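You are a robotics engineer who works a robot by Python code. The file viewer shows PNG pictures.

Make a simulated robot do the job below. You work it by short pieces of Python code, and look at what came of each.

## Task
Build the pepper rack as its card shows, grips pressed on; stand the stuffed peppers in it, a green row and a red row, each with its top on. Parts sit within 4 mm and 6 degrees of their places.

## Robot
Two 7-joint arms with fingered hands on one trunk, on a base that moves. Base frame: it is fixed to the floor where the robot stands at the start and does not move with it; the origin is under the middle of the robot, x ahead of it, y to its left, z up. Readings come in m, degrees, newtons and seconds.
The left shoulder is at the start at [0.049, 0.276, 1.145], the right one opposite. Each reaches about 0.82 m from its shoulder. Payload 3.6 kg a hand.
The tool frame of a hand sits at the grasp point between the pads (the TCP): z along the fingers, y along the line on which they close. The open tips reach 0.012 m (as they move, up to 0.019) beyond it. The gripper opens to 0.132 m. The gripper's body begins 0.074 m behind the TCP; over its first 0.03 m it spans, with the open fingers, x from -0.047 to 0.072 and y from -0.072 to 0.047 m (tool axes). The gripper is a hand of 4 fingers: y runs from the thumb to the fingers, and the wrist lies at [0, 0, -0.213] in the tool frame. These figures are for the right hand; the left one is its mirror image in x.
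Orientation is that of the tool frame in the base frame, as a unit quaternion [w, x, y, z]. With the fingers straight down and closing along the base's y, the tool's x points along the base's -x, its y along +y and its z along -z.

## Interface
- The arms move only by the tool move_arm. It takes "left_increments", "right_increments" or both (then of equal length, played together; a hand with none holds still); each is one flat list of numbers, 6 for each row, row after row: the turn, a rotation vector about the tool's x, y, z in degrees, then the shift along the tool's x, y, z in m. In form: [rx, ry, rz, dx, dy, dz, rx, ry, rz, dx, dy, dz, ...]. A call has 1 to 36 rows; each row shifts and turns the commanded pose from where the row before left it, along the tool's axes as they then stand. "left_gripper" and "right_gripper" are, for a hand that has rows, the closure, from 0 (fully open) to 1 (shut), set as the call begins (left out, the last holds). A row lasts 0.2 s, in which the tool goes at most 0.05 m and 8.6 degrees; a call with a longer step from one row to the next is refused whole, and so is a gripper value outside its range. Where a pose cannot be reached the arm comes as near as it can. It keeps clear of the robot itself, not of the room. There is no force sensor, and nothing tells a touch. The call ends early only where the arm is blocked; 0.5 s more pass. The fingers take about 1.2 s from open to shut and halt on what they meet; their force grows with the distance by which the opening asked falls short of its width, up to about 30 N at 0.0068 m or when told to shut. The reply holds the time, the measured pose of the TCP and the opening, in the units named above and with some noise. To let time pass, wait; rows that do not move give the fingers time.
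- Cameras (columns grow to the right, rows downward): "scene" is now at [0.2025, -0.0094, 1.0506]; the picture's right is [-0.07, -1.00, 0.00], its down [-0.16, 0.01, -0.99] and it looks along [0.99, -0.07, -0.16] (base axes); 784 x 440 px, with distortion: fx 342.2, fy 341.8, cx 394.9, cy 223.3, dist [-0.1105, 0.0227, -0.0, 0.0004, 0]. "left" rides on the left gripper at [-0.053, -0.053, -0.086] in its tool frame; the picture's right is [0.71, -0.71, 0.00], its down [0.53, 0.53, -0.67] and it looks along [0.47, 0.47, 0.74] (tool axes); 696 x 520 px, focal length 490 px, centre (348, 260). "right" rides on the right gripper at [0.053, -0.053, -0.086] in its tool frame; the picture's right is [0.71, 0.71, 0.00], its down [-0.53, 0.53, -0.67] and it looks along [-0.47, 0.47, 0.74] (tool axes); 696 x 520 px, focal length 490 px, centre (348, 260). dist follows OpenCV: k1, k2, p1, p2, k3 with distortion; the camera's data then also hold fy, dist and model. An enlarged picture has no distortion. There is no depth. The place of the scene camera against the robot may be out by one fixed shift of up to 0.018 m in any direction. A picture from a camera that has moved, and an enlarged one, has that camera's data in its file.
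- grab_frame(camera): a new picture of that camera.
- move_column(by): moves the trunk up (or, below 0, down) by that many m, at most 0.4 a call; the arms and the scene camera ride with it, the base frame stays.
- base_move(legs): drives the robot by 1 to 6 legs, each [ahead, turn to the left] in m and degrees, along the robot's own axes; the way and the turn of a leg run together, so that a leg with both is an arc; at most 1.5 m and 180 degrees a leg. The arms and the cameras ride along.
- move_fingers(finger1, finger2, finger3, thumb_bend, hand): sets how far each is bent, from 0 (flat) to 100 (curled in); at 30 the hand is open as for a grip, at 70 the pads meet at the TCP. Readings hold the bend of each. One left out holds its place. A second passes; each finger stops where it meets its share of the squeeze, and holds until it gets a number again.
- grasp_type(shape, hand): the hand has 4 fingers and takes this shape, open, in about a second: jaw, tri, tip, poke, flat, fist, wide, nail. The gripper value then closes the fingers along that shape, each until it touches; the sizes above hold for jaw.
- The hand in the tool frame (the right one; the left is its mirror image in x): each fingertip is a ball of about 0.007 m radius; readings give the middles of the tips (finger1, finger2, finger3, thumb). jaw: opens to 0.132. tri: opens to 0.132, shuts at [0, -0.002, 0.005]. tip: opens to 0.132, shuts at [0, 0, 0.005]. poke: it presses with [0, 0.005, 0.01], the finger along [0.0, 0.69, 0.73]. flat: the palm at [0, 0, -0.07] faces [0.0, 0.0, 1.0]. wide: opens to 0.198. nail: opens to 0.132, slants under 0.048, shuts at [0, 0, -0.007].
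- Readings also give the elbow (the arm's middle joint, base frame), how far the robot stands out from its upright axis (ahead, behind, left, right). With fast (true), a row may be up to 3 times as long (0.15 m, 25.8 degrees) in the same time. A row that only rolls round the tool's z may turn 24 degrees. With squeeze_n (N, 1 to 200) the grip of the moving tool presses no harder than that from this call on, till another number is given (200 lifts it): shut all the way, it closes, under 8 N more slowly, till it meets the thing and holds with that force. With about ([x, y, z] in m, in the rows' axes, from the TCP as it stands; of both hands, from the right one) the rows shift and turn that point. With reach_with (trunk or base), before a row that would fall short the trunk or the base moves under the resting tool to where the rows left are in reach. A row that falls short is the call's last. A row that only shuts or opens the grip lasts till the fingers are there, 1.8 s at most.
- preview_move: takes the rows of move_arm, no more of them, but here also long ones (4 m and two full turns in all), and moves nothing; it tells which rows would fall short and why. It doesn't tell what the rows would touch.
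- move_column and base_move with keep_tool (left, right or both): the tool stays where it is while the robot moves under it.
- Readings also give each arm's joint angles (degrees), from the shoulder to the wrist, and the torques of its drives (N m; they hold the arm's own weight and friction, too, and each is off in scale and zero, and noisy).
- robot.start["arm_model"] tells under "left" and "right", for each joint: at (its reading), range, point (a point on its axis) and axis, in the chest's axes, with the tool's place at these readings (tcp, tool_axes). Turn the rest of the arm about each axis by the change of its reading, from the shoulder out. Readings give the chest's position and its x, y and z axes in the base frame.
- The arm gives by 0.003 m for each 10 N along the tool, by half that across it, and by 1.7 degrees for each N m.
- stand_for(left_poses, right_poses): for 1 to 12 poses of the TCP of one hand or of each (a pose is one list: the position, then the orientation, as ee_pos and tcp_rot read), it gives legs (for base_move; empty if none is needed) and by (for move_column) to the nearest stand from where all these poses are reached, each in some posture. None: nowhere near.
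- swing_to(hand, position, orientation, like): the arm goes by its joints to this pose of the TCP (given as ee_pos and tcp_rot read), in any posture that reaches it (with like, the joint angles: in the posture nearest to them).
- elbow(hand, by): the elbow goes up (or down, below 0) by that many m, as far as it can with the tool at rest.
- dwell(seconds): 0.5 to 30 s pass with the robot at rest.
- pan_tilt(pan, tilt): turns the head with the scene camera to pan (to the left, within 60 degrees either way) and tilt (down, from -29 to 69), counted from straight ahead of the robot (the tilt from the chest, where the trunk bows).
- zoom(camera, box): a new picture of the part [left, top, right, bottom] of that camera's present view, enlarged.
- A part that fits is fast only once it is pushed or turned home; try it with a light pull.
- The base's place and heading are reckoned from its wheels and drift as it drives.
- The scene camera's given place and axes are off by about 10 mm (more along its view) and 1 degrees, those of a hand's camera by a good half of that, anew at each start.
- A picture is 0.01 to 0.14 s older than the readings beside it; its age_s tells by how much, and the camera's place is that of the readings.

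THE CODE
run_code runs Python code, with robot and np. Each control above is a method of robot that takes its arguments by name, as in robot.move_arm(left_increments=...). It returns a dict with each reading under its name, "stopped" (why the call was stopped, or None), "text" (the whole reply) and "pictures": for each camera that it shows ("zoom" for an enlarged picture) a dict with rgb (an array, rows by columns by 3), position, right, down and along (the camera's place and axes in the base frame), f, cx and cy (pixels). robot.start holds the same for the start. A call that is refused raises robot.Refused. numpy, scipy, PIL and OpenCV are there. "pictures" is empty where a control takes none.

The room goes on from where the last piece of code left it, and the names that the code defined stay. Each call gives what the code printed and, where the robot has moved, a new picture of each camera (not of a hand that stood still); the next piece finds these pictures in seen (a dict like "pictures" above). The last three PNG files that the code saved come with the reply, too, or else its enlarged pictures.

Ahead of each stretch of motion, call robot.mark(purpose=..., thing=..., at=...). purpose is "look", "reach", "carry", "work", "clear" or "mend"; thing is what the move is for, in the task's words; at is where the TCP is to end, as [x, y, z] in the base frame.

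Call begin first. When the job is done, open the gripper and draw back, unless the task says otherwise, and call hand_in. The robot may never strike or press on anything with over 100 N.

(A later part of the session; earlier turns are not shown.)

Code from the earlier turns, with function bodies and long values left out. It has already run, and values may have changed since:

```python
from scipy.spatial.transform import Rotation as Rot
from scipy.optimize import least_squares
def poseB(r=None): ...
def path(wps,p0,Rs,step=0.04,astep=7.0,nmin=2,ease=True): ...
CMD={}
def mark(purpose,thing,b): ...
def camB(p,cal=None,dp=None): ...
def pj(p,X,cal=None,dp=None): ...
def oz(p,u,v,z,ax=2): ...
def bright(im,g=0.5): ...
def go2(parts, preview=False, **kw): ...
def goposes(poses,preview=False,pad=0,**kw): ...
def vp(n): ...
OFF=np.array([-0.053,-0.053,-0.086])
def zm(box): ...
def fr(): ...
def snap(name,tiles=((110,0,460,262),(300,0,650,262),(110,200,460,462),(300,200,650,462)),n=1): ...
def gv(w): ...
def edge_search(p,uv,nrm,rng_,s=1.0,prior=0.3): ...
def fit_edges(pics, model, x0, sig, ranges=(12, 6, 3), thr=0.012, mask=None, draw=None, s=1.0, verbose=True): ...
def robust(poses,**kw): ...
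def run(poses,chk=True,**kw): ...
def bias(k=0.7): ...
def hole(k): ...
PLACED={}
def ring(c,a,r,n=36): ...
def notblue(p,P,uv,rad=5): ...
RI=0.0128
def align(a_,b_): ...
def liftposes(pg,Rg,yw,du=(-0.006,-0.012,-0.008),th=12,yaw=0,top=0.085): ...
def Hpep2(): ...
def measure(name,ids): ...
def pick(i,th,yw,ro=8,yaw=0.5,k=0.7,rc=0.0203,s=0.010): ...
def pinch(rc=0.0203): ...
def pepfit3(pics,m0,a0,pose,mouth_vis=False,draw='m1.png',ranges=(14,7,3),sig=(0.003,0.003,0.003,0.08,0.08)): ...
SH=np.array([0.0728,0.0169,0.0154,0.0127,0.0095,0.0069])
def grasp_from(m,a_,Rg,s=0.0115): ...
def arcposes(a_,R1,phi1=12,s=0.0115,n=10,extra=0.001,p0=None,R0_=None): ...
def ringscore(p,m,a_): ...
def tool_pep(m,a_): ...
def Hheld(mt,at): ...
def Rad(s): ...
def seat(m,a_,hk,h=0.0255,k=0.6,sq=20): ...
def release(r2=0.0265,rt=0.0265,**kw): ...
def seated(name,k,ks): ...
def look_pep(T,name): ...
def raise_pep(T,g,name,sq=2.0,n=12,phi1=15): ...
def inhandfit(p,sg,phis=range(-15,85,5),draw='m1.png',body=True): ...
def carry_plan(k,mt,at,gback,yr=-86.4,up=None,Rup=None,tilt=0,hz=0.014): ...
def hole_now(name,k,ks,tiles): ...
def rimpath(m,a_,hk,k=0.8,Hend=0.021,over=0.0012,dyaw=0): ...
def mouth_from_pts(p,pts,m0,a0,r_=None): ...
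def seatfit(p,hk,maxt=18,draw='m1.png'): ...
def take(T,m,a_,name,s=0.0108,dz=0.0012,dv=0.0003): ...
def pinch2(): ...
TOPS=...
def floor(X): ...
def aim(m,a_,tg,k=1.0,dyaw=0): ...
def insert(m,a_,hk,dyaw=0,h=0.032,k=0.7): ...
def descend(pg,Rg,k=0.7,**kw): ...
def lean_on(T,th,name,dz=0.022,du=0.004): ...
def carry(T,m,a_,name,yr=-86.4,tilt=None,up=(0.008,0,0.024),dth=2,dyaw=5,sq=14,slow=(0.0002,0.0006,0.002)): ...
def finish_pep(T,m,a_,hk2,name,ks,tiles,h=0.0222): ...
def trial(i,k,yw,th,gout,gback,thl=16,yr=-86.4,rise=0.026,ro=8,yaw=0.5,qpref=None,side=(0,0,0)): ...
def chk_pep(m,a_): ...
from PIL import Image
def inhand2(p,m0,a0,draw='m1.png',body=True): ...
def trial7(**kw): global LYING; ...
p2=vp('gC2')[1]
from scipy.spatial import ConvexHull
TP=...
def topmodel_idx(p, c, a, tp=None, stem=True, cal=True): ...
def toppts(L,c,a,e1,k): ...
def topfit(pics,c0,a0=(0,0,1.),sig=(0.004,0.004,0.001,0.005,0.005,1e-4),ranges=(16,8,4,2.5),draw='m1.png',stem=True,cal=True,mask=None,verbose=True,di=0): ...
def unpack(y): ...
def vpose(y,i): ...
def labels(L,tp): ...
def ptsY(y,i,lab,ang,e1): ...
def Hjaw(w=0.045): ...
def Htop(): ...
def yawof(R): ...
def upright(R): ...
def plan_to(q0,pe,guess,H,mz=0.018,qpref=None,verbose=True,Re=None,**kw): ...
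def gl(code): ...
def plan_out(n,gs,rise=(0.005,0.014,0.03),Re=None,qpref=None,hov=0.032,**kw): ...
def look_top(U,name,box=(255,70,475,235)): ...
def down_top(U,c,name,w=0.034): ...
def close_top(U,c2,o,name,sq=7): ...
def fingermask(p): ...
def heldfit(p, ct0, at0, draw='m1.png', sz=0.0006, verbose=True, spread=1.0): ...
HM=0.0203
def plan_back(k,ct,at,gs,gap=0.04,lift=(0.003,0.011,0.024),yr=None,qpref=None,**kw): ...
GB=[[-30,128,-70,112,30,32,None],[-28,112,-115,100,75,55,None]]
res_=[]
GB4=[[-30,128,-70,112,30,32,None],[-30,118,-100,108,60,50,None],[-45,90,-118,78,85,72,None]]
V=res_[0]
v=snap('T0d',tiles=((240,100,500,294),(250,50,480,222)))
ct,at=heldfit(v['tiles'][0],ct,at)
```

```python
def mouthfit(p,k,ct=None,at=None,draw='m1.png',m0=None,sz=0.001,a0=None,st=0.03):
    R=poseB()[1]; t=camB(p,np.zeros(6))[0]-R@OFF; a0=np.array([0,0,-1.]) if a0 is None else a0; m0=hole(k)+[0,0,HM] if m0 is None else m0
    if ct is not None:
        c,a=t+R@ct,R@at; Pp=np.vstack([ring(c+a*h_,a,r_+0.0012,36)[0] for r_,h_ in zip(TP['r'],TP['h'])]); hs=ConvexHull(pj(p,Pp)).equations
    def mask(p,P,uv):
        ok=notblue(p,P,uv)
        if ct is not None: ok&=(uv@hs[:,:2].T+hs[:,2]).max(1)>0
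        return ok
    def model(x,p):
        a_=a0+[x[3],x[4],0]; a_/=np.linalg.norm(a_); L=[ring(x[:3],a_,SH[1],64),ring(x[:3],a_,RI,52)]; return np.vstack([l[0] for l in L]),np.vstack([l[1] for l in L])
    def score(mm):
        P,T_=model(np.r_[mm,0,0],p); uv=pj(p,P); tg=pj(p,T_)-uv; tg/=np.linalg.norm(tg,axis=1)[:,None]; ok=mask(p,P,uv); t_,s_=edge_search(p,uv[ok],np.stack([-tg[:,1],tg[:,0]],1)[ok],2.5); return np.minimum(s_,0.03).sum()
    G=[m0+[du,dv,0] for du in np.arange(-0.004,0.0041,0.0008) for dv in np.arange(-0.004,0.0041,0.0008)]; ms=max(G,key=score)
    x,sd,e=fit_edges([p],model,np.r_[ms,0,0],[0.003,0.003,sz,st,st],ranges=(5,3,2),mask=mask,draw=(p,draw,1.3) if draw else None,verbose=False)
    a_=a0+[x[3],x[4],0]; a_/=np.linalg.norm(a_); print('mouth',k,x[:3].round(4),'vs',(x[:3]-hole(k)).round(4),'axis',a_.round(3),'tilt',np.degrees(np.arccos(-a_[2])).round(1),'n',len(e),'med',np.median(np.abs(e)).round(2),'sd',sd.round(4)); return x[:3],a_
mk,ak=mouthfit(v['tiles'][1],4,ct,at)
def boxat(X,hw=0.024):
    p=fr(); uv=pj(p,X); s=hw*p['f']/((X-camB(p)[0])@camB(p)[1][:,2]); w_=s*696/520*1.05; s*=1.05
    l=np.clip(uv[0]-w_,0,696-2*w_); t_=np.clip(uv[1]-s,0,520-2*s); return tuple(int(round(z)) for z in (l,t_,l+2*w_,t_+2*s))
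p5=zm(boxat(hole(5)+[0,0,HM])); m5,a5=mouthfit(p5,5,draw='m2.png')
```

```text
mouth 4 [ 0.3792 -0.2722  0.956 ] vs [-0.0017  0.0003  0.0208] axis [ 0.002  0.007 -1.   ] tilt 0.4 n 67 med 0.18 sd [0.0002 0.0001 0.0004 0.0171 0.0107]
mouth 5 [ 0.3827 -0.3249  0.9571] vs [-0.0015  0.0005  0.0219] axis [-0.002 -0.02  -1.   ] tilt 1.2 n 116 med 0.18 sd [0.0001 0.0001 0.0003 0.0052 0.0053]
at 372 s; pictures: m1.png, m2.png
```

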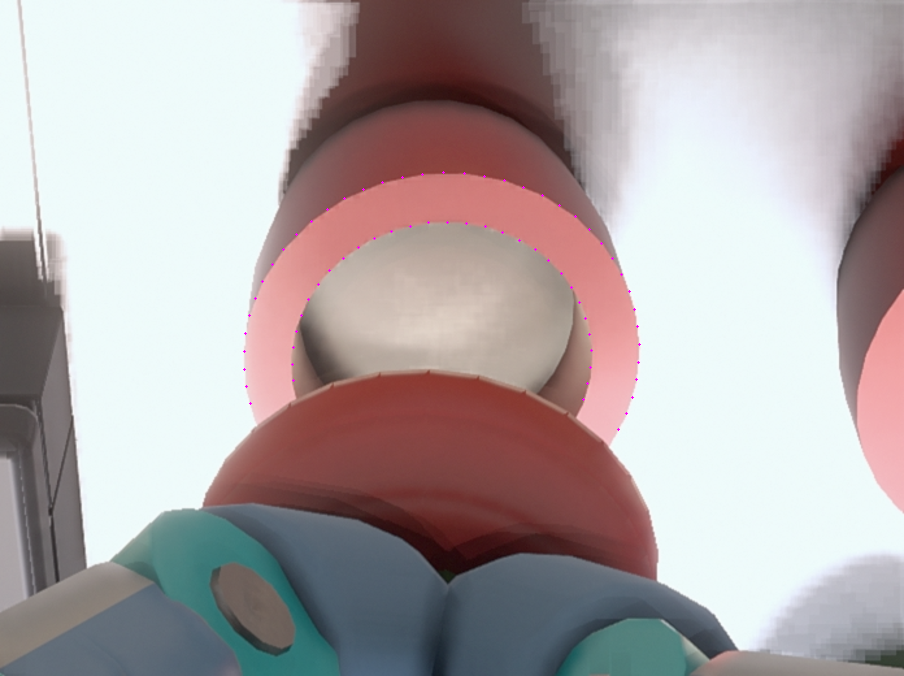

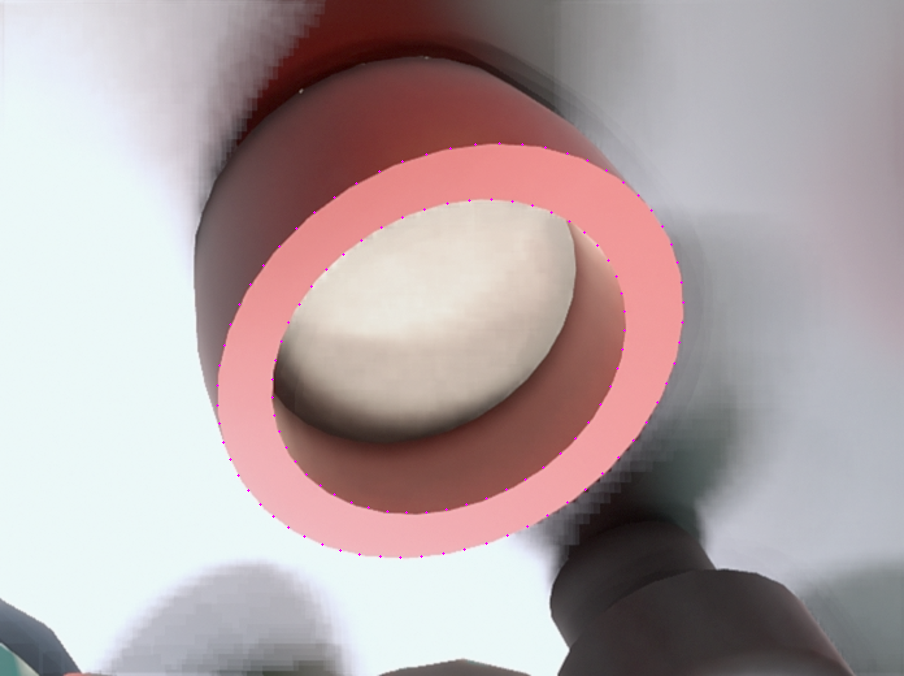

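```python
rimv=[(443,858),(459,778),(498,693),(557,603),(637,514),(730,428),(835,351),(947,286),(1062,238),(1174,207),(1276,197)]; plv=[(603,523),(672,440),(764,370),(862,318)]
f2=lambda pts,z:np.array([oz(p2,(a+0.5)/2-0.5,(b+0.5)/2-0.5,z) for a,b in pts])
for zr in (0.876,0.874,0.872):
    X=f2(rimv,zr); s=least_squares(lambda y:np.hypot(*(X[:,:2]-y[:2]).T)-y[2],[0.277,-0.827,0.0165]).x; ang=np.degrees(np.unwrap(np.arctan2(*(X[:,:2]-s[:2]).T[::-1]))); print(zr,s.round(4),np.diff(ang).round(1))
    for zp in (0.867,0.868,0.869):
        Y=f2(plv,zp); print('   plug',zp,np.hypot(*(Y[:,:2]-s[:2]).T).round(4),np.diff(np.degrees(np.unwrap(np.arctan2(*(Y[:,:2]-s[:2]).T[::-1])))).round(1))
```

```text
0.876 [ 0.2779 -0.8276  0.0166] [-11.6 -11.1 -11.3 -11.3 -11.3 -11.2 -11.1 -11.2 -11.3 -11.3]
   plug 0.867 [0.0078 0.0076 0.0076 0.0079] [-23.9 -24.2 -23. ]
   plug 0.868 [0.0087 0.0087 0.0087 0.0088] [-20.8 -20.8 -20.2]
   plug 0.869 [0.0098 0.0099 0.0098 0.0098] [-18.3 -18.2 -17.9]
0.874 [ 0.2752 -0.8279  0.017 ] [-11.6 -11.1 -11.3 -11.3 -11.3 -11.2 -11.1 -11.2 -11.3 -11.3]
   plug 0.867 [0.0101 0.0103 0.0102 0.0102] [-17.9 -17.9 -17.6]
   plug 0.868 [0.0112 0.0114 0.0113 0.0112] [-16.  -15.9 -15.7]
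   plug 0.869 [0.0123 0.0126 0.0124 0.0122] [-14.4 -14.3 -14.2]
0.872 [ 0.2725 -0.8283  0.0174] [-11.6 -11.1 -11.3 -11.3 -11.3 -11.2 -11.1 -11.2 -11.3 -11.3]
   plug 0.867 [0.0127 0.013  0.0128 0.0126] [-14.2 -14.1 -14. ]
   plug 0.868 [0.0137 0.0141 0.014  0.0136] [-12.9 -12.9 -12.7]
   plug 0.869 [0.0148 0.0153 0.0151 0.0147] [-11.8 -11.8 -11.6]
at 372 s; pictures: none, as the robot has not moved
```

```python
def rescale(k):
    for n_ in ('r','h'): TP[n_]=TP[n_]*k
    for n_ in ('cal','sb','st'): TP[n_]=tuple(np.array(TP[n_])*k)
TP0={k_:(v_.copy() if hasattr(v_,'copy') else v_) for k_,v_ in TP.items()}
rescale(1.012); fr(); ct,at=heldfit(v['tiles'][0],ct+[0.0006,0.0006,0.0016],at,draw=None)
def aim_top(ct,at,mk,ak,gap,kb=0.8,f=1.0):
    R=poseB()[1]; up=-ak*0.5+np.array([0,0,0.5]); up/=np.linalg.norm(up); A=align(R@at,up)
    A=Rot.from_rotvec(Rot.from_matrix(A).as_rotvec()*f).as_matrix(); t=CMD['est']
    return mk+up*gap-A@R@ct-kb*(t-CMD['p']), A@CMD['R']
pt,Rt=aim_top(ct,at,mk,ak,0.0105,kb=0.8); print(pt,CMD['p'],CMD['est'])
ps=path([(np.r_[pt[:2],pt[2]+0.008],Rt),(pt,Rt)],CMD['p'],CMD['R'],0.008,2.5,ease=False); assert robust(ps); run(ps)
v=snap('T0e',tiles=((240,100,500,294),)); ct,at=heldfit(v['tiles'][0],ct,at)
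mk2,ak2=mouthfit(v['tiles'][0],4,ct,at,m0=mk,draw='m2.png',st=0.01); p5=zm(boxat(hole(5)+[0,0,HM])); m5b,a5b=mouthfit(p5,5,draw=None); print(m5b-m5)
```

```text
held: rim [ 0.3798 -0.2696  0.9904] axis [-0.005  0.068  0.998] tilt 3.9 | tool rim [-0.0005  0.0004  0.0279] axis [-0.062  0.025 -0.998] pinch [-0.0019  0.001   0.0055] n 66 med 0.38 sc 3.25
[ 0.379  -0.2779  0.993 ] [ 0.3797 -0.2742  1.0167] [ 0.3791 -0.2702  1.0182]
  sim n 4 [ -47.   87. -116.   79.   85.   68. -134.] mar 14 dq 3 err 0.0001 clr [0.091 0.178 0.18 ]
  sim n 4 [ -44.   86. -120.   79.   86.   69. -134.] mar 17 dq 3 err 0.0001 clr [0.092 0.178 0.184]
  sim n 4 [ -50.   88. -112.   80.   83.   67. -134.] mar 11 dq 3 err 0.0001 clr [0.09  0.178 0.177]
t 373.4 stopped None | tcp [ 0.3794 -0.2743  0.9942] rot vs R3 [   3.51    3.69 -129.83] open 0.001 jaw
  q [-48.4, 86.7, -116.1, 78.2, 84.5, 69.4, -133.4] elbow [ 0.3591 -0.5666  1.2893] chest [-0.2114 -0.6837  1.2705] bend [69.0, 69.0, 70.0, 70.0]
  tips [[-0.0086, 0.0, 0.0057], [-0.0006, 0.008, 0.004], [0.0064, 0.0003, 0.0049], [-0.0001, -0.0053, 0.0043]] tau [-9.11, 9.47, -5.27, -1.07, 0.1, -0.14, 0.06]
  err [0.0004 0.0036 0.0012] [-0.08  0.01  0.15]
held: rim [ 0.38   -0.2727  0.967 ] axis [-0.002 -0.007  1.   ] tilt 0.4 | tool rim [-0.0003  0.0002  0.0277] axis [-0.059  0.022 -0.998] pinch [-0.0016  0.0007  0.0055] n 66 med 0.35 sc 3.09
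mouth 4 [ 0.3797 -0.2731  0.9553] vs [-0.0012 -0.0006  0.0201] axis [ 0.002  0.004 -1.   ] tilt 0.2 n 37 med 0.29 sd [0.0003 0.0001 0.0007 0.0106 0.0131]
mouth 5 [ 0.3832 -0.3259  0.9564] vs [-0.001  -0.0005  0.0212] axis [-0.002 -0.024 -1.   ] tilt 1.4 n 98 med 0.17 sd [0.0001 0.0001 0.0003 0.0054 0.0053]
[ 0.0005 -0.001  -0.0007]
at 373 s; pictures: scene, left, m1.png, m2.png
```

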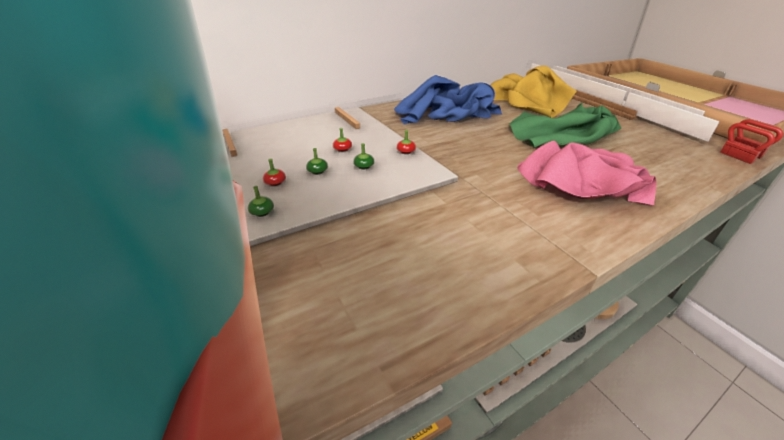

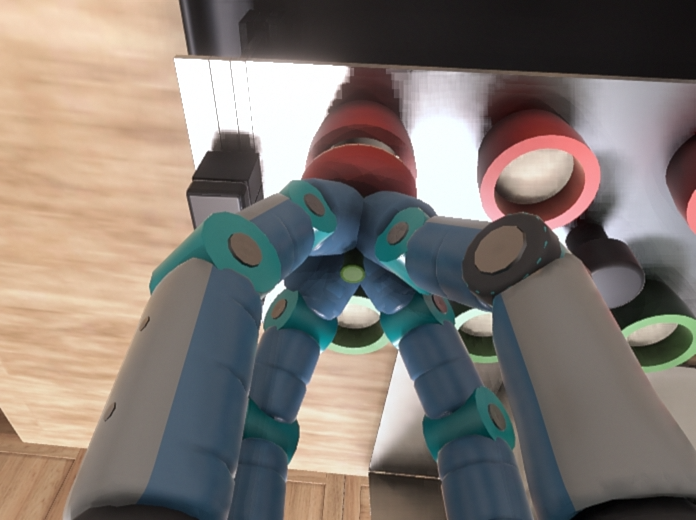

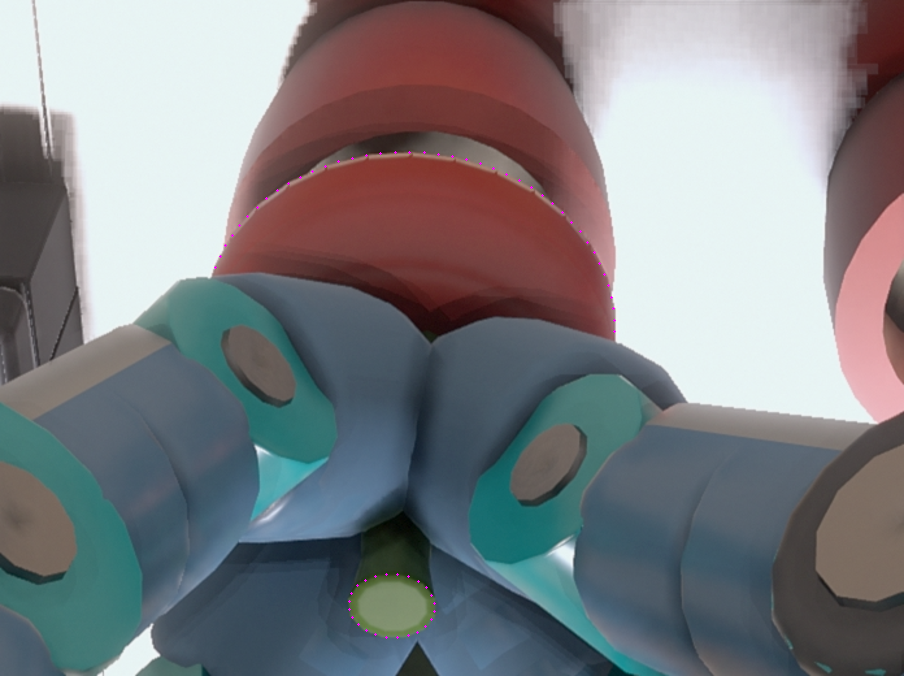

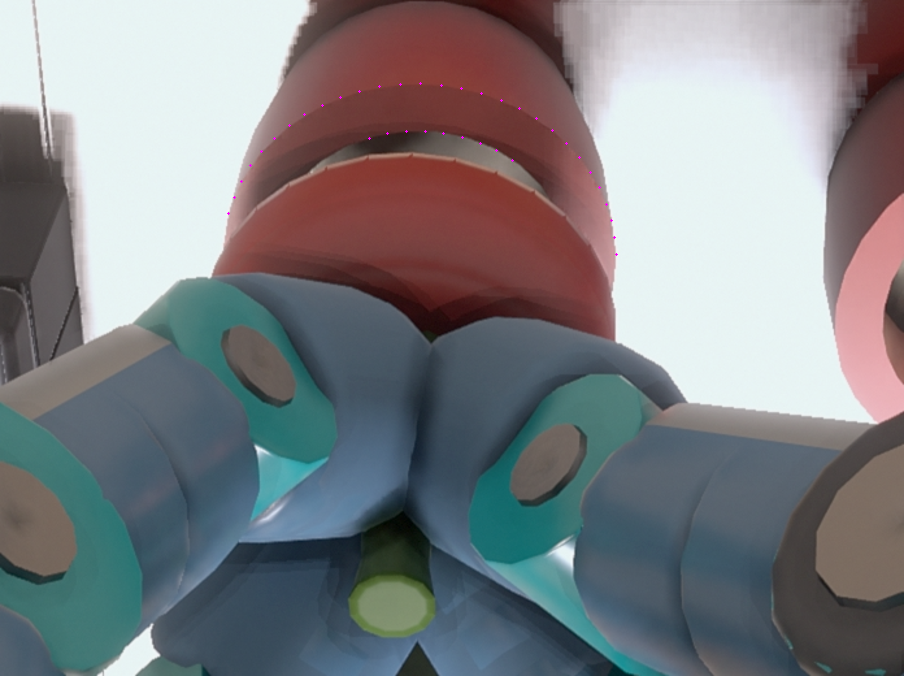

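```python
mk=mk2; pt,Rt=aim_top(ct,at,mk,ak,0.0028,kb=1.0,f=0); print(pt-CMD['p'])
ps=path([(pt,Rt)],CMD['p'],CMD['R'],0.003,2.5,ease=False); run(ps,squeeze_n=4)
v=snap('T0f',tiles=((240,100,500,294),)); ct,at=heldfit(v['tiles'][0],ct,at)
p5=zm(boxat(hole(5)+[0,0,HM])); m5c,a5c=mouthfit(p5,5,draw=None); print(m5c-m5b); print('rim-mouth',CMD['est']+poseB()[1]@ct-(mk+m5c-m5b))
```

```text
[-0.0003 -0.0004 -0.0089]
t 374.5 stopped None | tcp [ 0.378  -0.2765  0.9841] rot vs R3 [   3.51    3.69 -129.83] open 0.0009 jaw
  q [-47.7, 86.2, -115.6, 78.2, 84.8, 68.2, -133.7] elbow [ 0.3605 -0.5629  1.2832] chest [-0.2113 -0.6839  1.2705] bend [69.0, 69.0, 70.0, 70.0]
  tips [[-0.0086, 0.0, 0.0057], [0.0001, 0.0092, 0.005], [0.0066, -0.0003, 0.0056], [0.0002, -0.0061, 0.0055]] tau [-9.5, 9.57, -5.23, -1.14, 0.13, -0.13, 0.08]
  err [-0.0007  0.0018  0.    ] [-0.08  0.01  0.15]
held: rim [ 0.3791 -0.2749  0.9565] axis [-0.002 -0.03   1.   ] tilt 1.7 | tool rim [-0.0002  0.0003  0.0278] axis [-0.042  0.008 -0.999] pinch [-0.0011  0.0005  0.0055] n 65 med 0.19 sc 3.68
mouth 5 [ 0.3836 -0.3269  0.9563] vs [-0.0006 -0.0015  0.0211] axis [-0.006 -0.019 -1.   ] tilt 1.2 n 87 med 0.19 sd [0.0002 0.0001 0.0003 0.0051 0.0055]
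[ 0.0004 -0.001  -0.0001]
rim-mouth [-0.001  -0.0008  0.0013]
at 374 s; pictures: scene, left, m1.png
```

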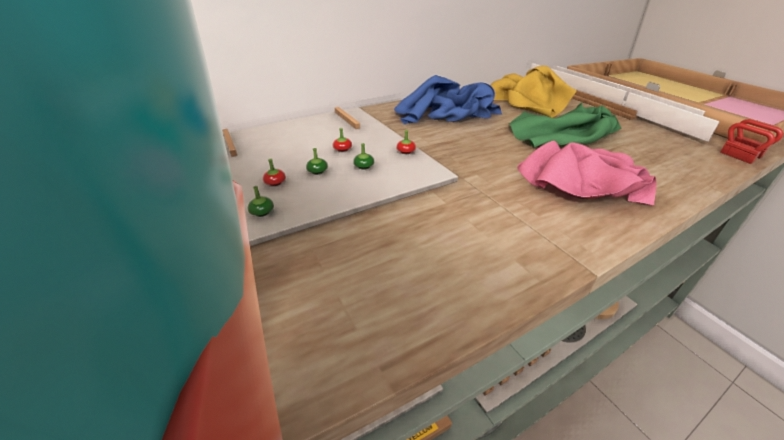

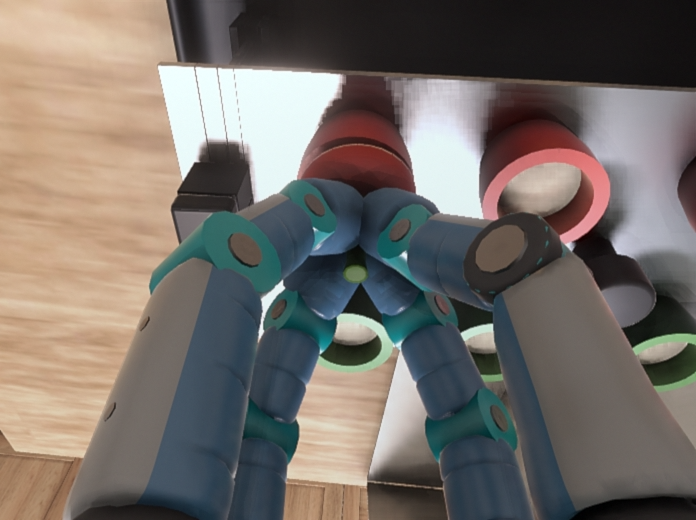

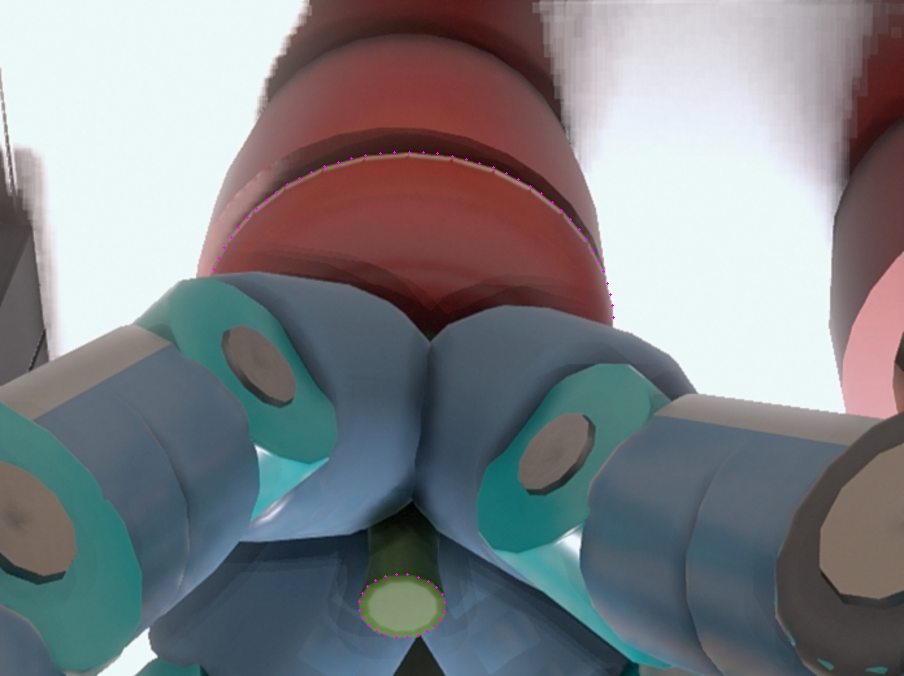

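```python
mark('clear','red top',CMD['p']+[0,0,0.028])
goposes([(CMD['p'],CMD['R'])],left_gripper=gv(0.05),squeeze_n=40)
v=snap('T0g',tiles=((240,90,500,284),)); p=v['tiles'][0]
p5=zm(boxat(hole(5)+[0,0,HM])); m5d,a5d=mouthfit(p5,5,draw=None); mnow=mk+m5d-m5b
c4,a4,inl,x=topfit([p],mnow,sig=(0.002,0.002,0.003,0.06,0.06,1e-5),ranges=(12,6,3,2)); print('rim-mouth',c4-mnow)
Image.fromarray(bright(p['rgb'],0.75)).resize((1392,1040),Image.BICUBIC).save('m2.png')
```

```text
t 375.9 stopped None | tcp [ 0.378  -0.2764  0.9844] rot vs R3 [   3.51    3.69 -129.83] open 0.0493 jaw
  q [-47.8, 86.2, -115.6, 78.2, 84.8, 68.2, -133.7] elbow [ 0.3605 -0.5629  1.2832] chest [-0.2114 -0.6838  1.2705] bend [55.0, 55.0, 55.0, 55.0]
  tips [[-0.0304, 0.0002, 0.0064], [0.0002, 0.031, 0.0045], [0.0324, 0.0004, 0.0053], [-0.0005, -0.0323, 0.0042]] tau [-8.93, 9.71, -5.23, -1.13, 0.13, -0.15, 0.05]
  err [-0.0007  0.002   0.0003] [-0.08  0.01  0.15]
mouth 5 [ 0.3833 -0.3272  0.9556] vs [-0.0009 -0.0018  0.0204] axis [-0.008 -0.007 -1.   ] tilt 0.6 n 29 med 0.1 sd [0.0002 0.0002 0.0004 0.0076 0.0146]
top [ 0.3787 -0.2749  0.955 ] axis [ 0.003 -0.011  1.   ] tilt 0.7 k 1.0 n 127 inl 117 med 0.55
rim-mouth [-0.001  -0.0005  0.0005]
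at 376 s; pictures: scene, left, m1.png, m2.png
```

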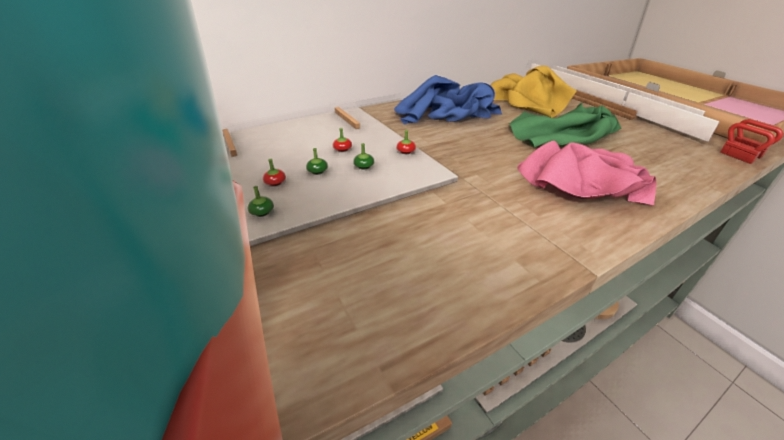

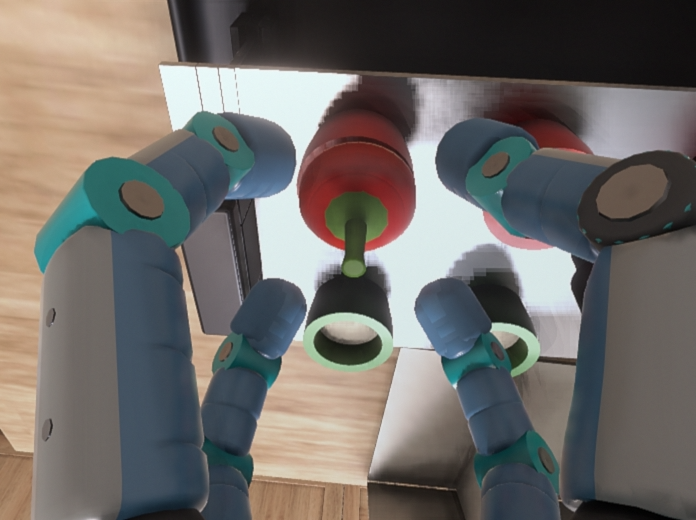

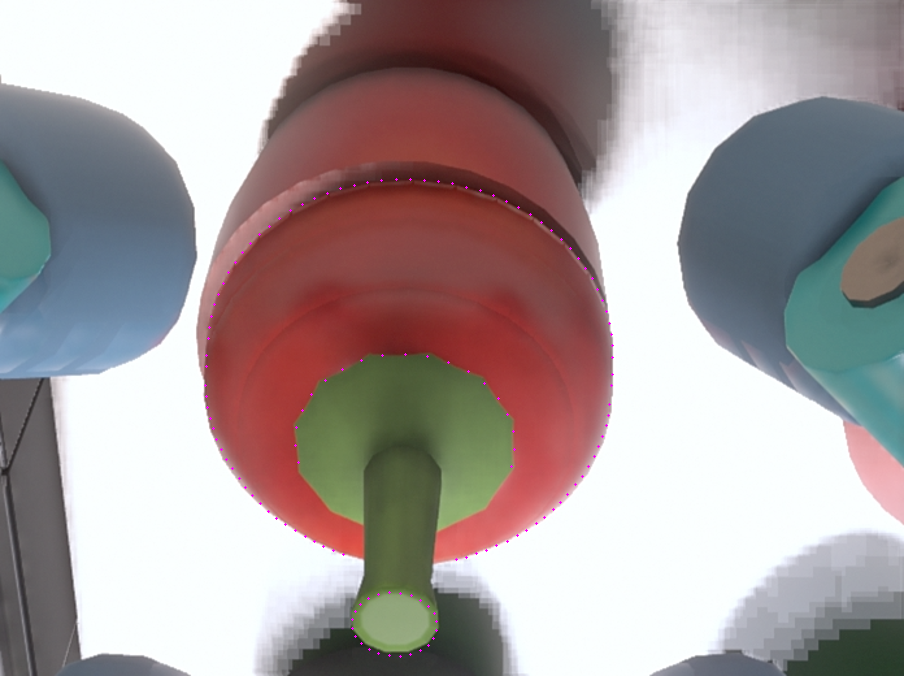

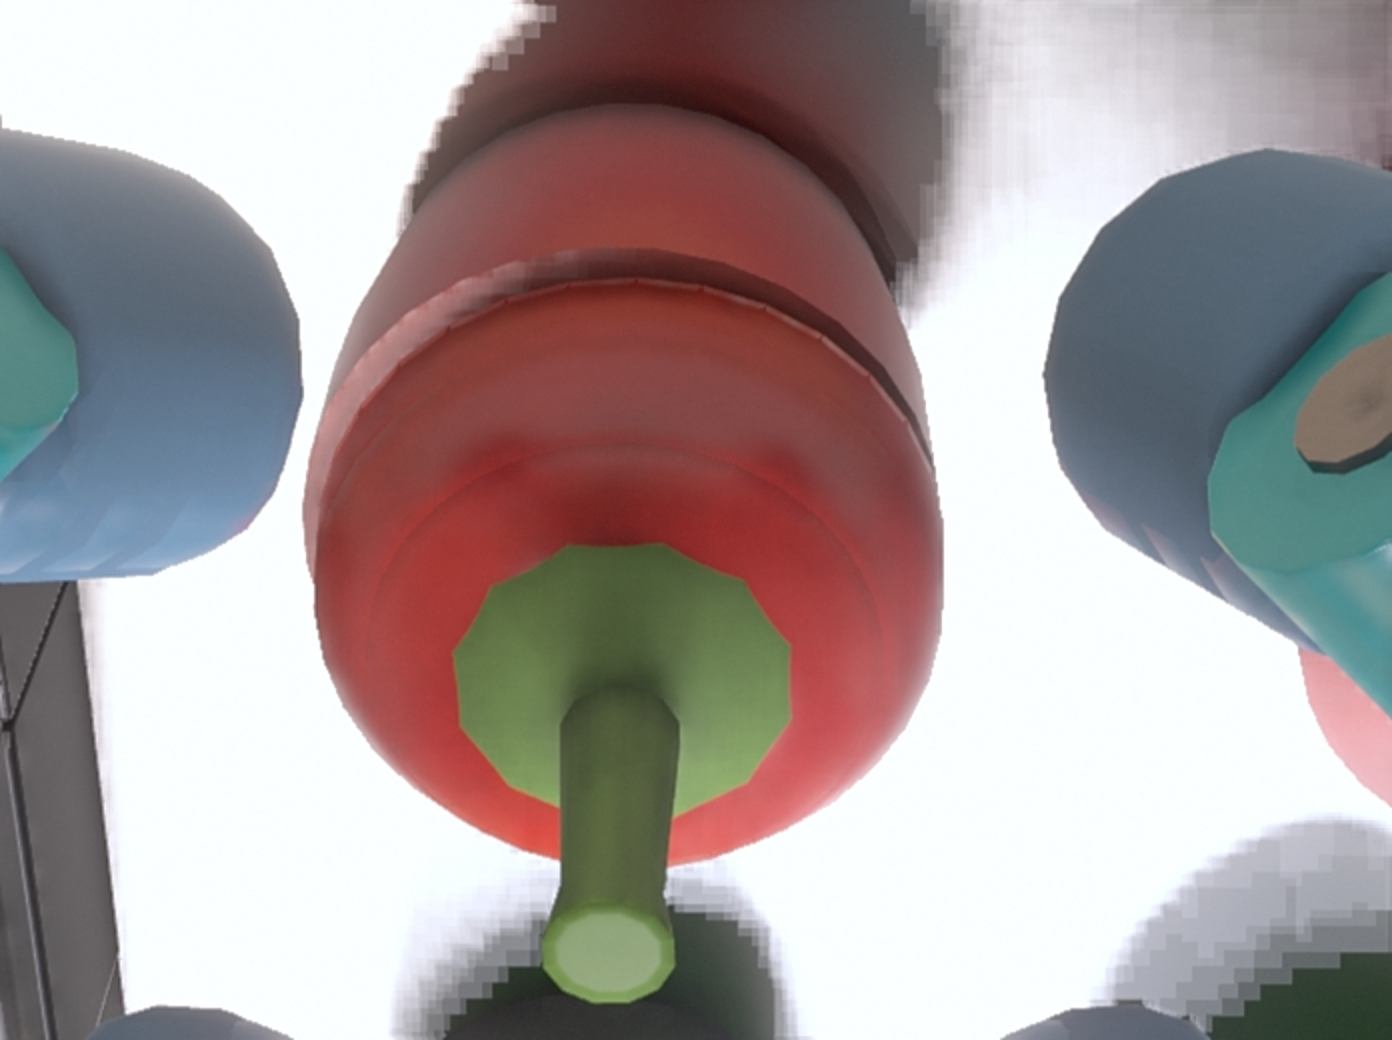

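```python
PLACED[4]=0.988; ZT=0.8743-0.012*0.147+0.0003; print(ZT); HP=0.0245
c_gD,a,inl,x=topfit([vp('T0c')[0]],[0.51,-0.7265,ZT],sig=(0.004,0.004,0.001,0.002,0.002,1e-5),ranges=(30,15,8,4),draw=None); TOPS['gD']=tuple(c_gD[:2])
GO4=[[-35,105,-112,95,72,60,None],[-28,125,-85,110,40,35,None],[-30,120,-55,95,0,25,None]]
U=plan_out('gD',GO4,rise=(0.005,0.014,0.026))
```

```text
0.872836
top [ 0.5134 -0.7282  0.8725] axis [-0.001 -0.006  1.   ] tilt 0.4 k 1.0 n 138 inl 110 med 0.45
plan end [ -26.  118.  -60.   91.   -3.   26. -125.] {'hor': 0.182, 'zc': 0.01, 'card': 0.095, 'hcard': 0.218, 'wall': 0.038, 'shelf': 0.068, 'mar': 18.501, 'tilt': 4.174, 'sv': 0.05, 'len': 0.487, 'err': 0.0, 'cost': 10.61}
  sim n 24 [ -27.  112.  -56.   88.  -14.   24. -117.] mar 17 dq 6 err 0.0001 clr [0.091 0.039 0.068]
  sim n 24 [ -21.  111.  -62.   88.  -16.   24. -116.] mar 20 dq 7 err 0.0 clr [0.092 0.039 0.065]
  sim n 24 [ -33.  113.  -51.   88.  -11.   24. -119.] mar 14 dq 6 err 0.0001 clr [0.09  0.039 0.071]
 ok True yaw 137.0 n 17 clr [0.016 0.039 0.059 0.051 0.047 0.054 0.061 0.078 0.073 0.065 0.058 0.053 0.045 0.039 0.024 0.017 0.015]
at 376 s; pictures: none, as the robot has not moved
```

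```python
def go_out(U,name):
    assert U['ok']; mark('reach',{'r':'red','g':'green'}[U['n'][0]]+' top',U['pg']); run(U['ps0']+U['ps1']); return look_top(U,name)
c=go_out(U,'T1')
```

```text
t 380.4 stopped None | tcp [ 0.513  -0.7262  0.9376] rot vs R3 [  0.     0.   136.87] open 0.0493 jaw
  q [-26.5, 119.7, -61.1, 91.5, 0.5, 26.8, -128.6] elbow [ 0.3598 -0.7121  1.3975] chest [-0.2114 -0.6842  1.2705] bend [55.0, 55.0, 55.0, 55.0]
  tips [[-0.0304, 0.0002, 0.0064], [0.0002, 0.031, 0.0045], [0.0324, 0.0004, 0.0053], [-0.0005, -0.0323, 0.0042]] tau [2.32, 11.25, -0.27, -2.86, 0.18, -0.07, 0.02]
  err [-0.0004  0.002   0.0033] [-0.   -0.    0.09]
top [ 0.5121 -0.7283  0.8728] axis [-0.001  0.     1.   ] tilt 0.1 k 1.0 n 135 inl 112 med 0.52
use [ 0.5121 -0.7283  0.8728]
at 380 s; pictures: scene, left, m1.png
```

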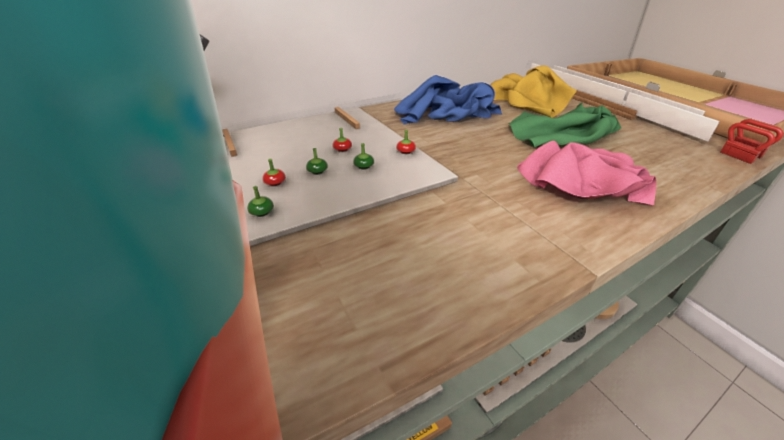

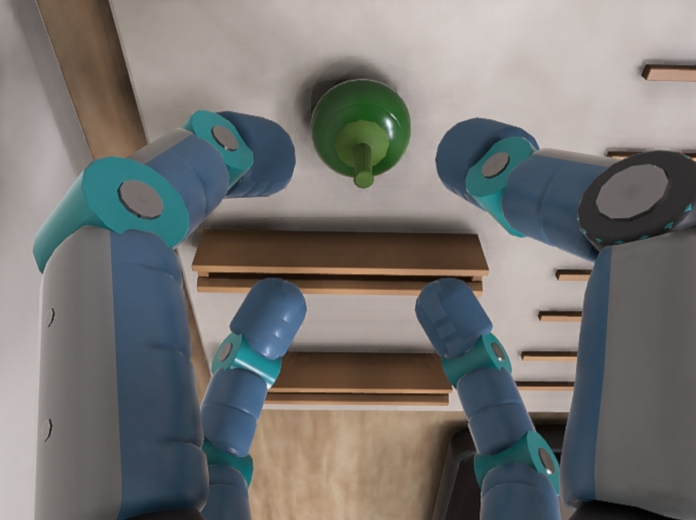

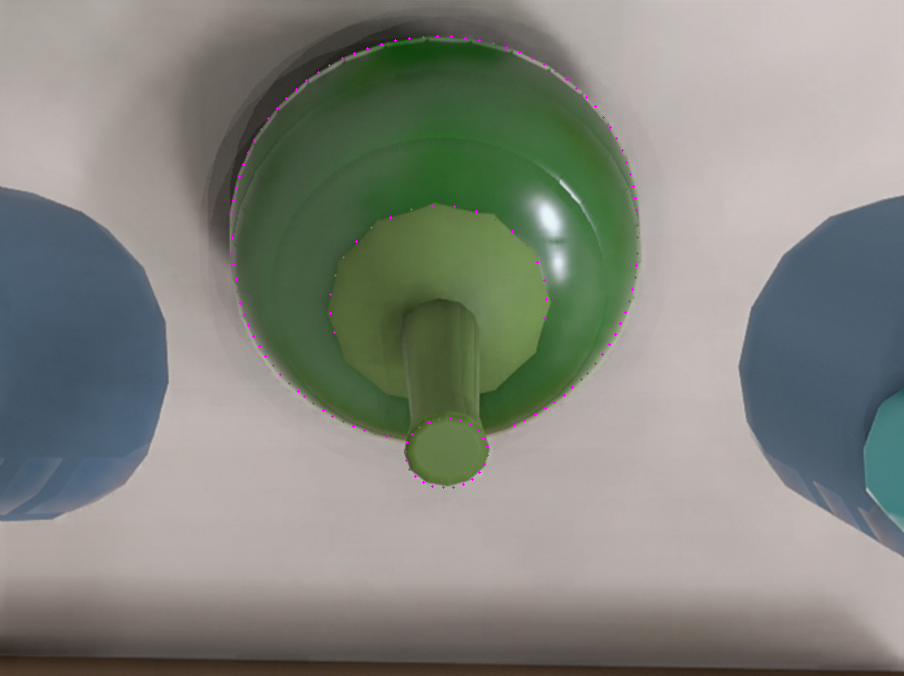

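```python
CC=np.array([-0.0008,0.0008,0.005])
def down_top(U,c,name,w=0.034):
    Re=U['Re']; pg=c+[0,0,HP]-Re@CC; U['pg']=pg
    tg=pg-(0.6*bias(1)*[1,1,0.5]+0.4*np.array([0.0010,0.0015,0.0012]))
    go2([([(tg+[0,0,0.012],Re)],0.012,4),([(tg,Re)],0.007,4)],left_gripper=gv(w))
    v=snap(name,tiles=((240,100,500,294),)); c2,a,inl,x=topfit([v['tiles'][0]],c,sig=(0.003,0.003,0.002,0.002,0.002,1e-5),ranges=(16,8,4,2.5),draw='m2.png')
    R=poseB()[1]; o=R.T@(c2+[0,0,HP]-CMD['est']); print('stem in tool',o.round(4)); return c2,o,inl
def close_top(U,c2,o,name,sq=7):
    R=CMD['R']; d=R@((o-CC)*0.8); d=d if np.linalg.norm(d)>0.0007 else d*0
    goposes([(CMD['p']+d,R)],pad=3,left_gripper=1.0,squeeze_n=sq)
    v=snap(name,tiles=((240,100,500,294),)); R=poseB()[1]; at=R.T@np.array([0,0,1.]); hz=(R.T@(c2-CMD['est']))[2]
    ct=CC+at*(hz-CC[2])/at[2]; return heldfit(v['tiles'][0],ct,at)
def pick_top(U,c,name):
    c2,o,inl=down_top(U,c,name+'b')
    if inl<45 or np.linalg.norm(o-CC)>0.0035: print('not closing'); U['c2'],U['o']=c2,o; return None,None
    ct,at=close_top(U,c2,o,name+'c'); del TOPS[U['n']]; return ct,at
ct,at=pick_top(U,c,'T1')
V=plan_back(0,ct,at,GB4,yr=-135,gap=0.034)
```

```text
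t 381.6 stopped None | tcp [ 0.5125 -0.7287  0.9029] rot vs R3 [  0.     0.   136.87] open 0.0333 jaw
  q [-28.6, 113.2, -55.3, 88.5, -10.6, 24.4, -119.7] elbow [ 0.3688 -0.7004  1.3675] chest [-0.2115 -0.6842  1.2705] bend [60.0, 60.0, 60.0, 60.0]
  tips [[-0.0235, 0.0003, 0.0061], [0.0001, 0.023, 0.0049], [0.0244, -0.0001, 0.0048], [-0.0005, -0.0237, 0.0048]] tau [1.5, 11.68, 0.63, -2.54, 0.19, -0.12, 0.01]
  err [0.0018 0.0014 0.0021] [-0.   -0.    0.09]
top [ 0.5137 -0.7288  0.8738] axis [-0.001 -0.011  1.   ] tilt 0.6 k 1.0 n 107 inl 94 med 0.37
stem in tool [-0.0003  0.0002  0.0047]
t 383.7 stopped None | tcp [ 0.5108 -0.7282  0.9025] rot vs R3 [  0.     0.   136.87] open 0.0019 jaw
  q [-28.6, 113.2, -55.3, 88.8, -10.6, 24.2, -119.6] elbow [ 0.3666 -0.6999  1.3662] chest [-0.2115 -0.6842  1.2705] bend [70.0, 70.0, 69.0, 69.0]
  tips [[-0.0068, 0.0002, 0.0051], [0.0002, 0.0068, 0.0045], [0.0078, 0.0008, 0.0048], [-0.0002, -0.0079, 0.0049]] tau [1.44, 10.94, 0.51, -2.39, 0.14, -0.11, 0.01]
  err [0.0002 0.0018 0.0017] [-0.   -0.    0.09]
held: rim [ 0.51   -0.7283  0.8749] axis [ 0.005 -0.042  0.999] tilt 2.4 | tool rim [ 0.0006 -0.0003  0.0272] axis [-0.032 -0.027 -0.999] pinch [-0.0001 -0.0008  0.0055] n 64 med 0.22 sc 3.48
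plan end [ -52.   85. -117.   89.   89.   77. -152.] {'hor': 0.267, 'zc': 0.013, 'card': 0.095, 'hcard': 0.205, 'wall': 0.042, 'shelf': 0.061, 'mar': 13.702, 'tilt': 7.885, 'sv': 0.048, 'len': 0.513, 'err': 0.0, 'cost': 12.32}
  sim n 25 [ -49.   83. -117.   87.   91.   74. -152.] mar 14 dq 8 err 0.0001 clr [0.087 0.03  0.06 ]
  sim n 25 [ -48.   82. -118.   87.   92.   74. -152.] mar 16 dq 8 err 0.0 clr [0.089 0.03  0.058]
  sim n 25 [ -50.   83. -115.   87.   90.   73. -152.] mar 13 dq 7 err 0.0001 clr [0.085 0.03  0.063]
 ok True yaw -135 n 18 clr [0.02  0.02  0.031 0.048 0.052 0.053 0.059 0.07  0.06  0.041 0.033 0.021 0.022 0.024 0.023 0.025 0.021 0.023]
at 384 s; pictures: scene, left, m2.png, m1.png
```

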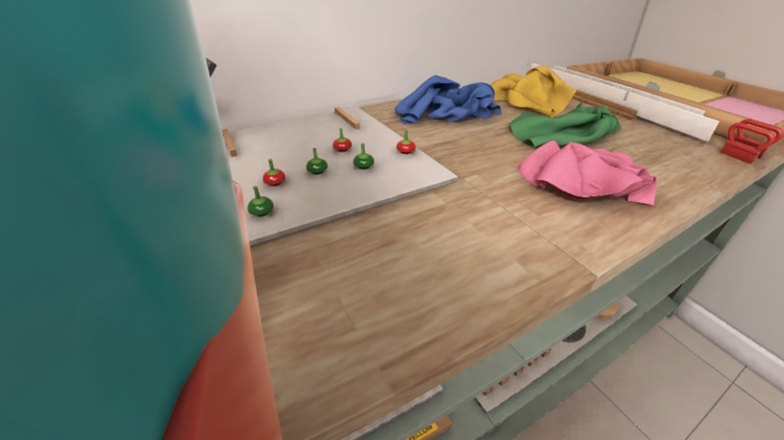

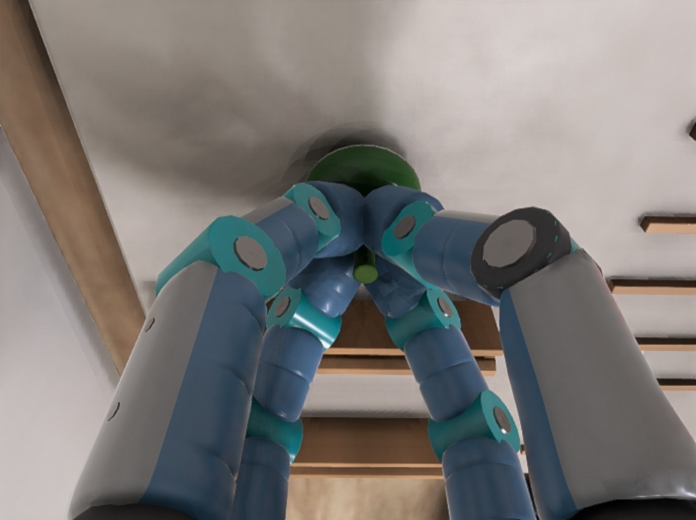

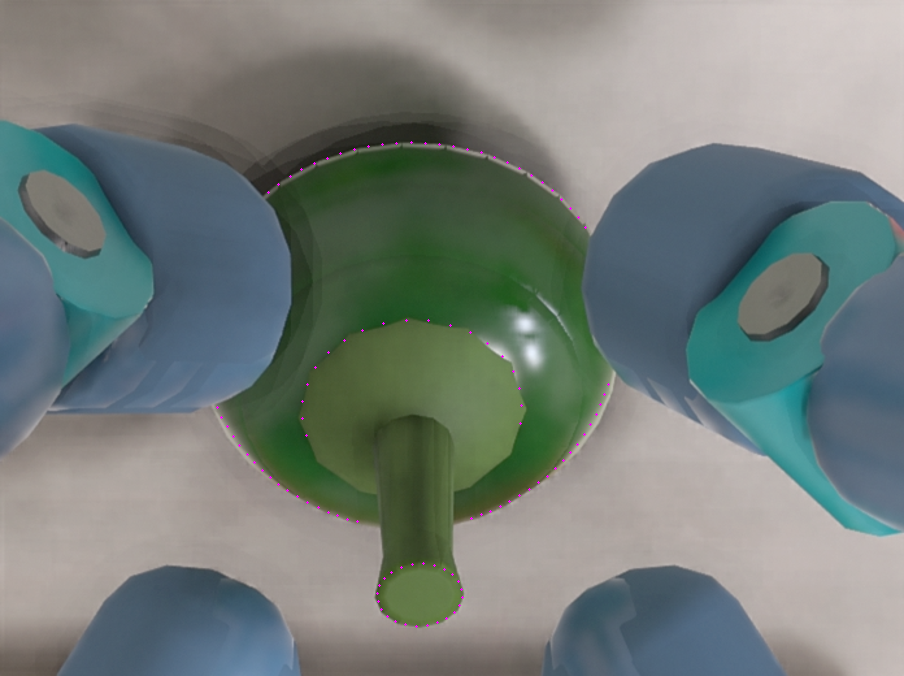

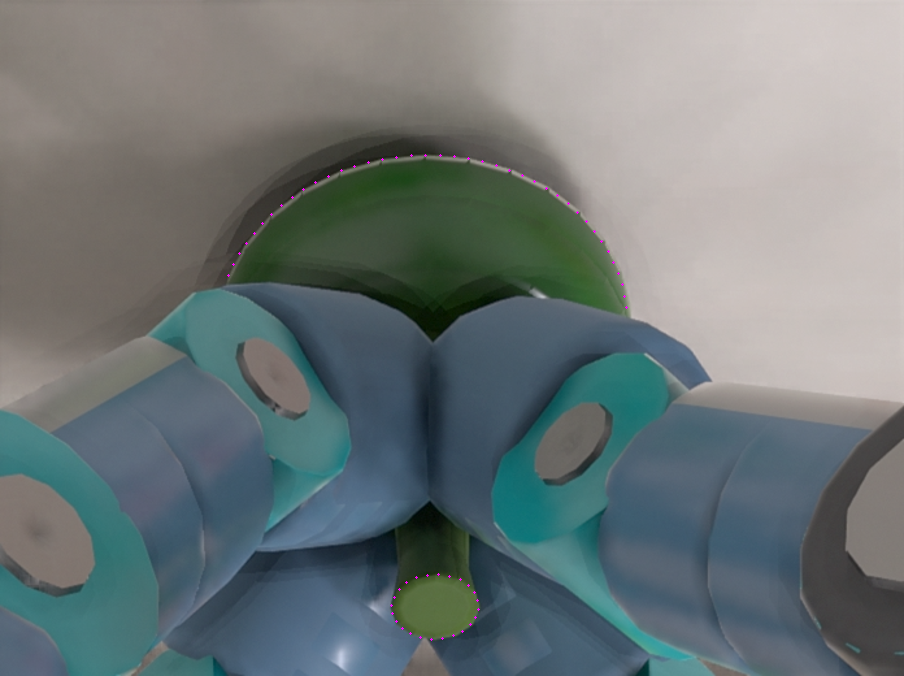

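```python
def bring(V,ct,at,name,col,ref=None):
    assert V['ok']; mark('carry',col+' top',V['mk']+[0,0,0.028]); run(V['ps'],squeeze_n=9)
    v=snap(name,tiles=((240,100,500,294),(250,50,480,222))); ct,at=heldfit(v['tiles'][0],ct,at)
    mk,ak=mouthfit(v['tiles'][1],V['k'],ct,at,draw='m2.png'); return ct,at,mk,ak
ct,at,mk,ak=bring(V,ct,at,'T1d','green')
```

```text
t 388.3 stopped None | tcp [ 0.3146 -0.2731  1.0157] rot vs R3 [   2.92   -1.03 -134.8 ] open 0.0019 jaw
  q [-53.8, 85.0, -115.7, 87.7, 88.2, 77.2, -151.3] elbow [ 0.3533 -0.5532  1.2943] chest [-0.2114 -0.6837  1.2709] bend [70.0, 70.0, 70.0, 69.0]
  tips [[-0.0068, 0.0002, 0.0051], [0.0002, 0.0068, 0.0045], [0.0067, -0.0006, 0.0055], [-0.0006, -0.0071, 0.0048]] tau [-9.96, 7.64, -5.46, -0.81, 0.2, -0.14, 0.05]
  err [ 0.0003  0.003  -0.001 ] [-0.07 -0.04  0.17]
held: rim [ 0.3149 -0.2745  0.9886] axis [0.005 0.026 1.   ] tilt 1.5 | tool rim [ 0.0009 -0.0006  0.0272] axis [-0.053 -0.014 -0.998] pinch [-0.0003 -0.0009  0.0055] n 65 med 0.31 sc 3.44
mouth 0 [ 0.3133 -0.2773  0.9552] vs [-0.0019 -0.0007  0.02  ] axis [ 0.013 -0.003 -1.   ] tilt 0.8 n 63 med 0.16 sd [0.0002 0.     0.0004 0.0205 0.0114]
at 388 s; pictures: scene, left, m1.png, m2.png
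```

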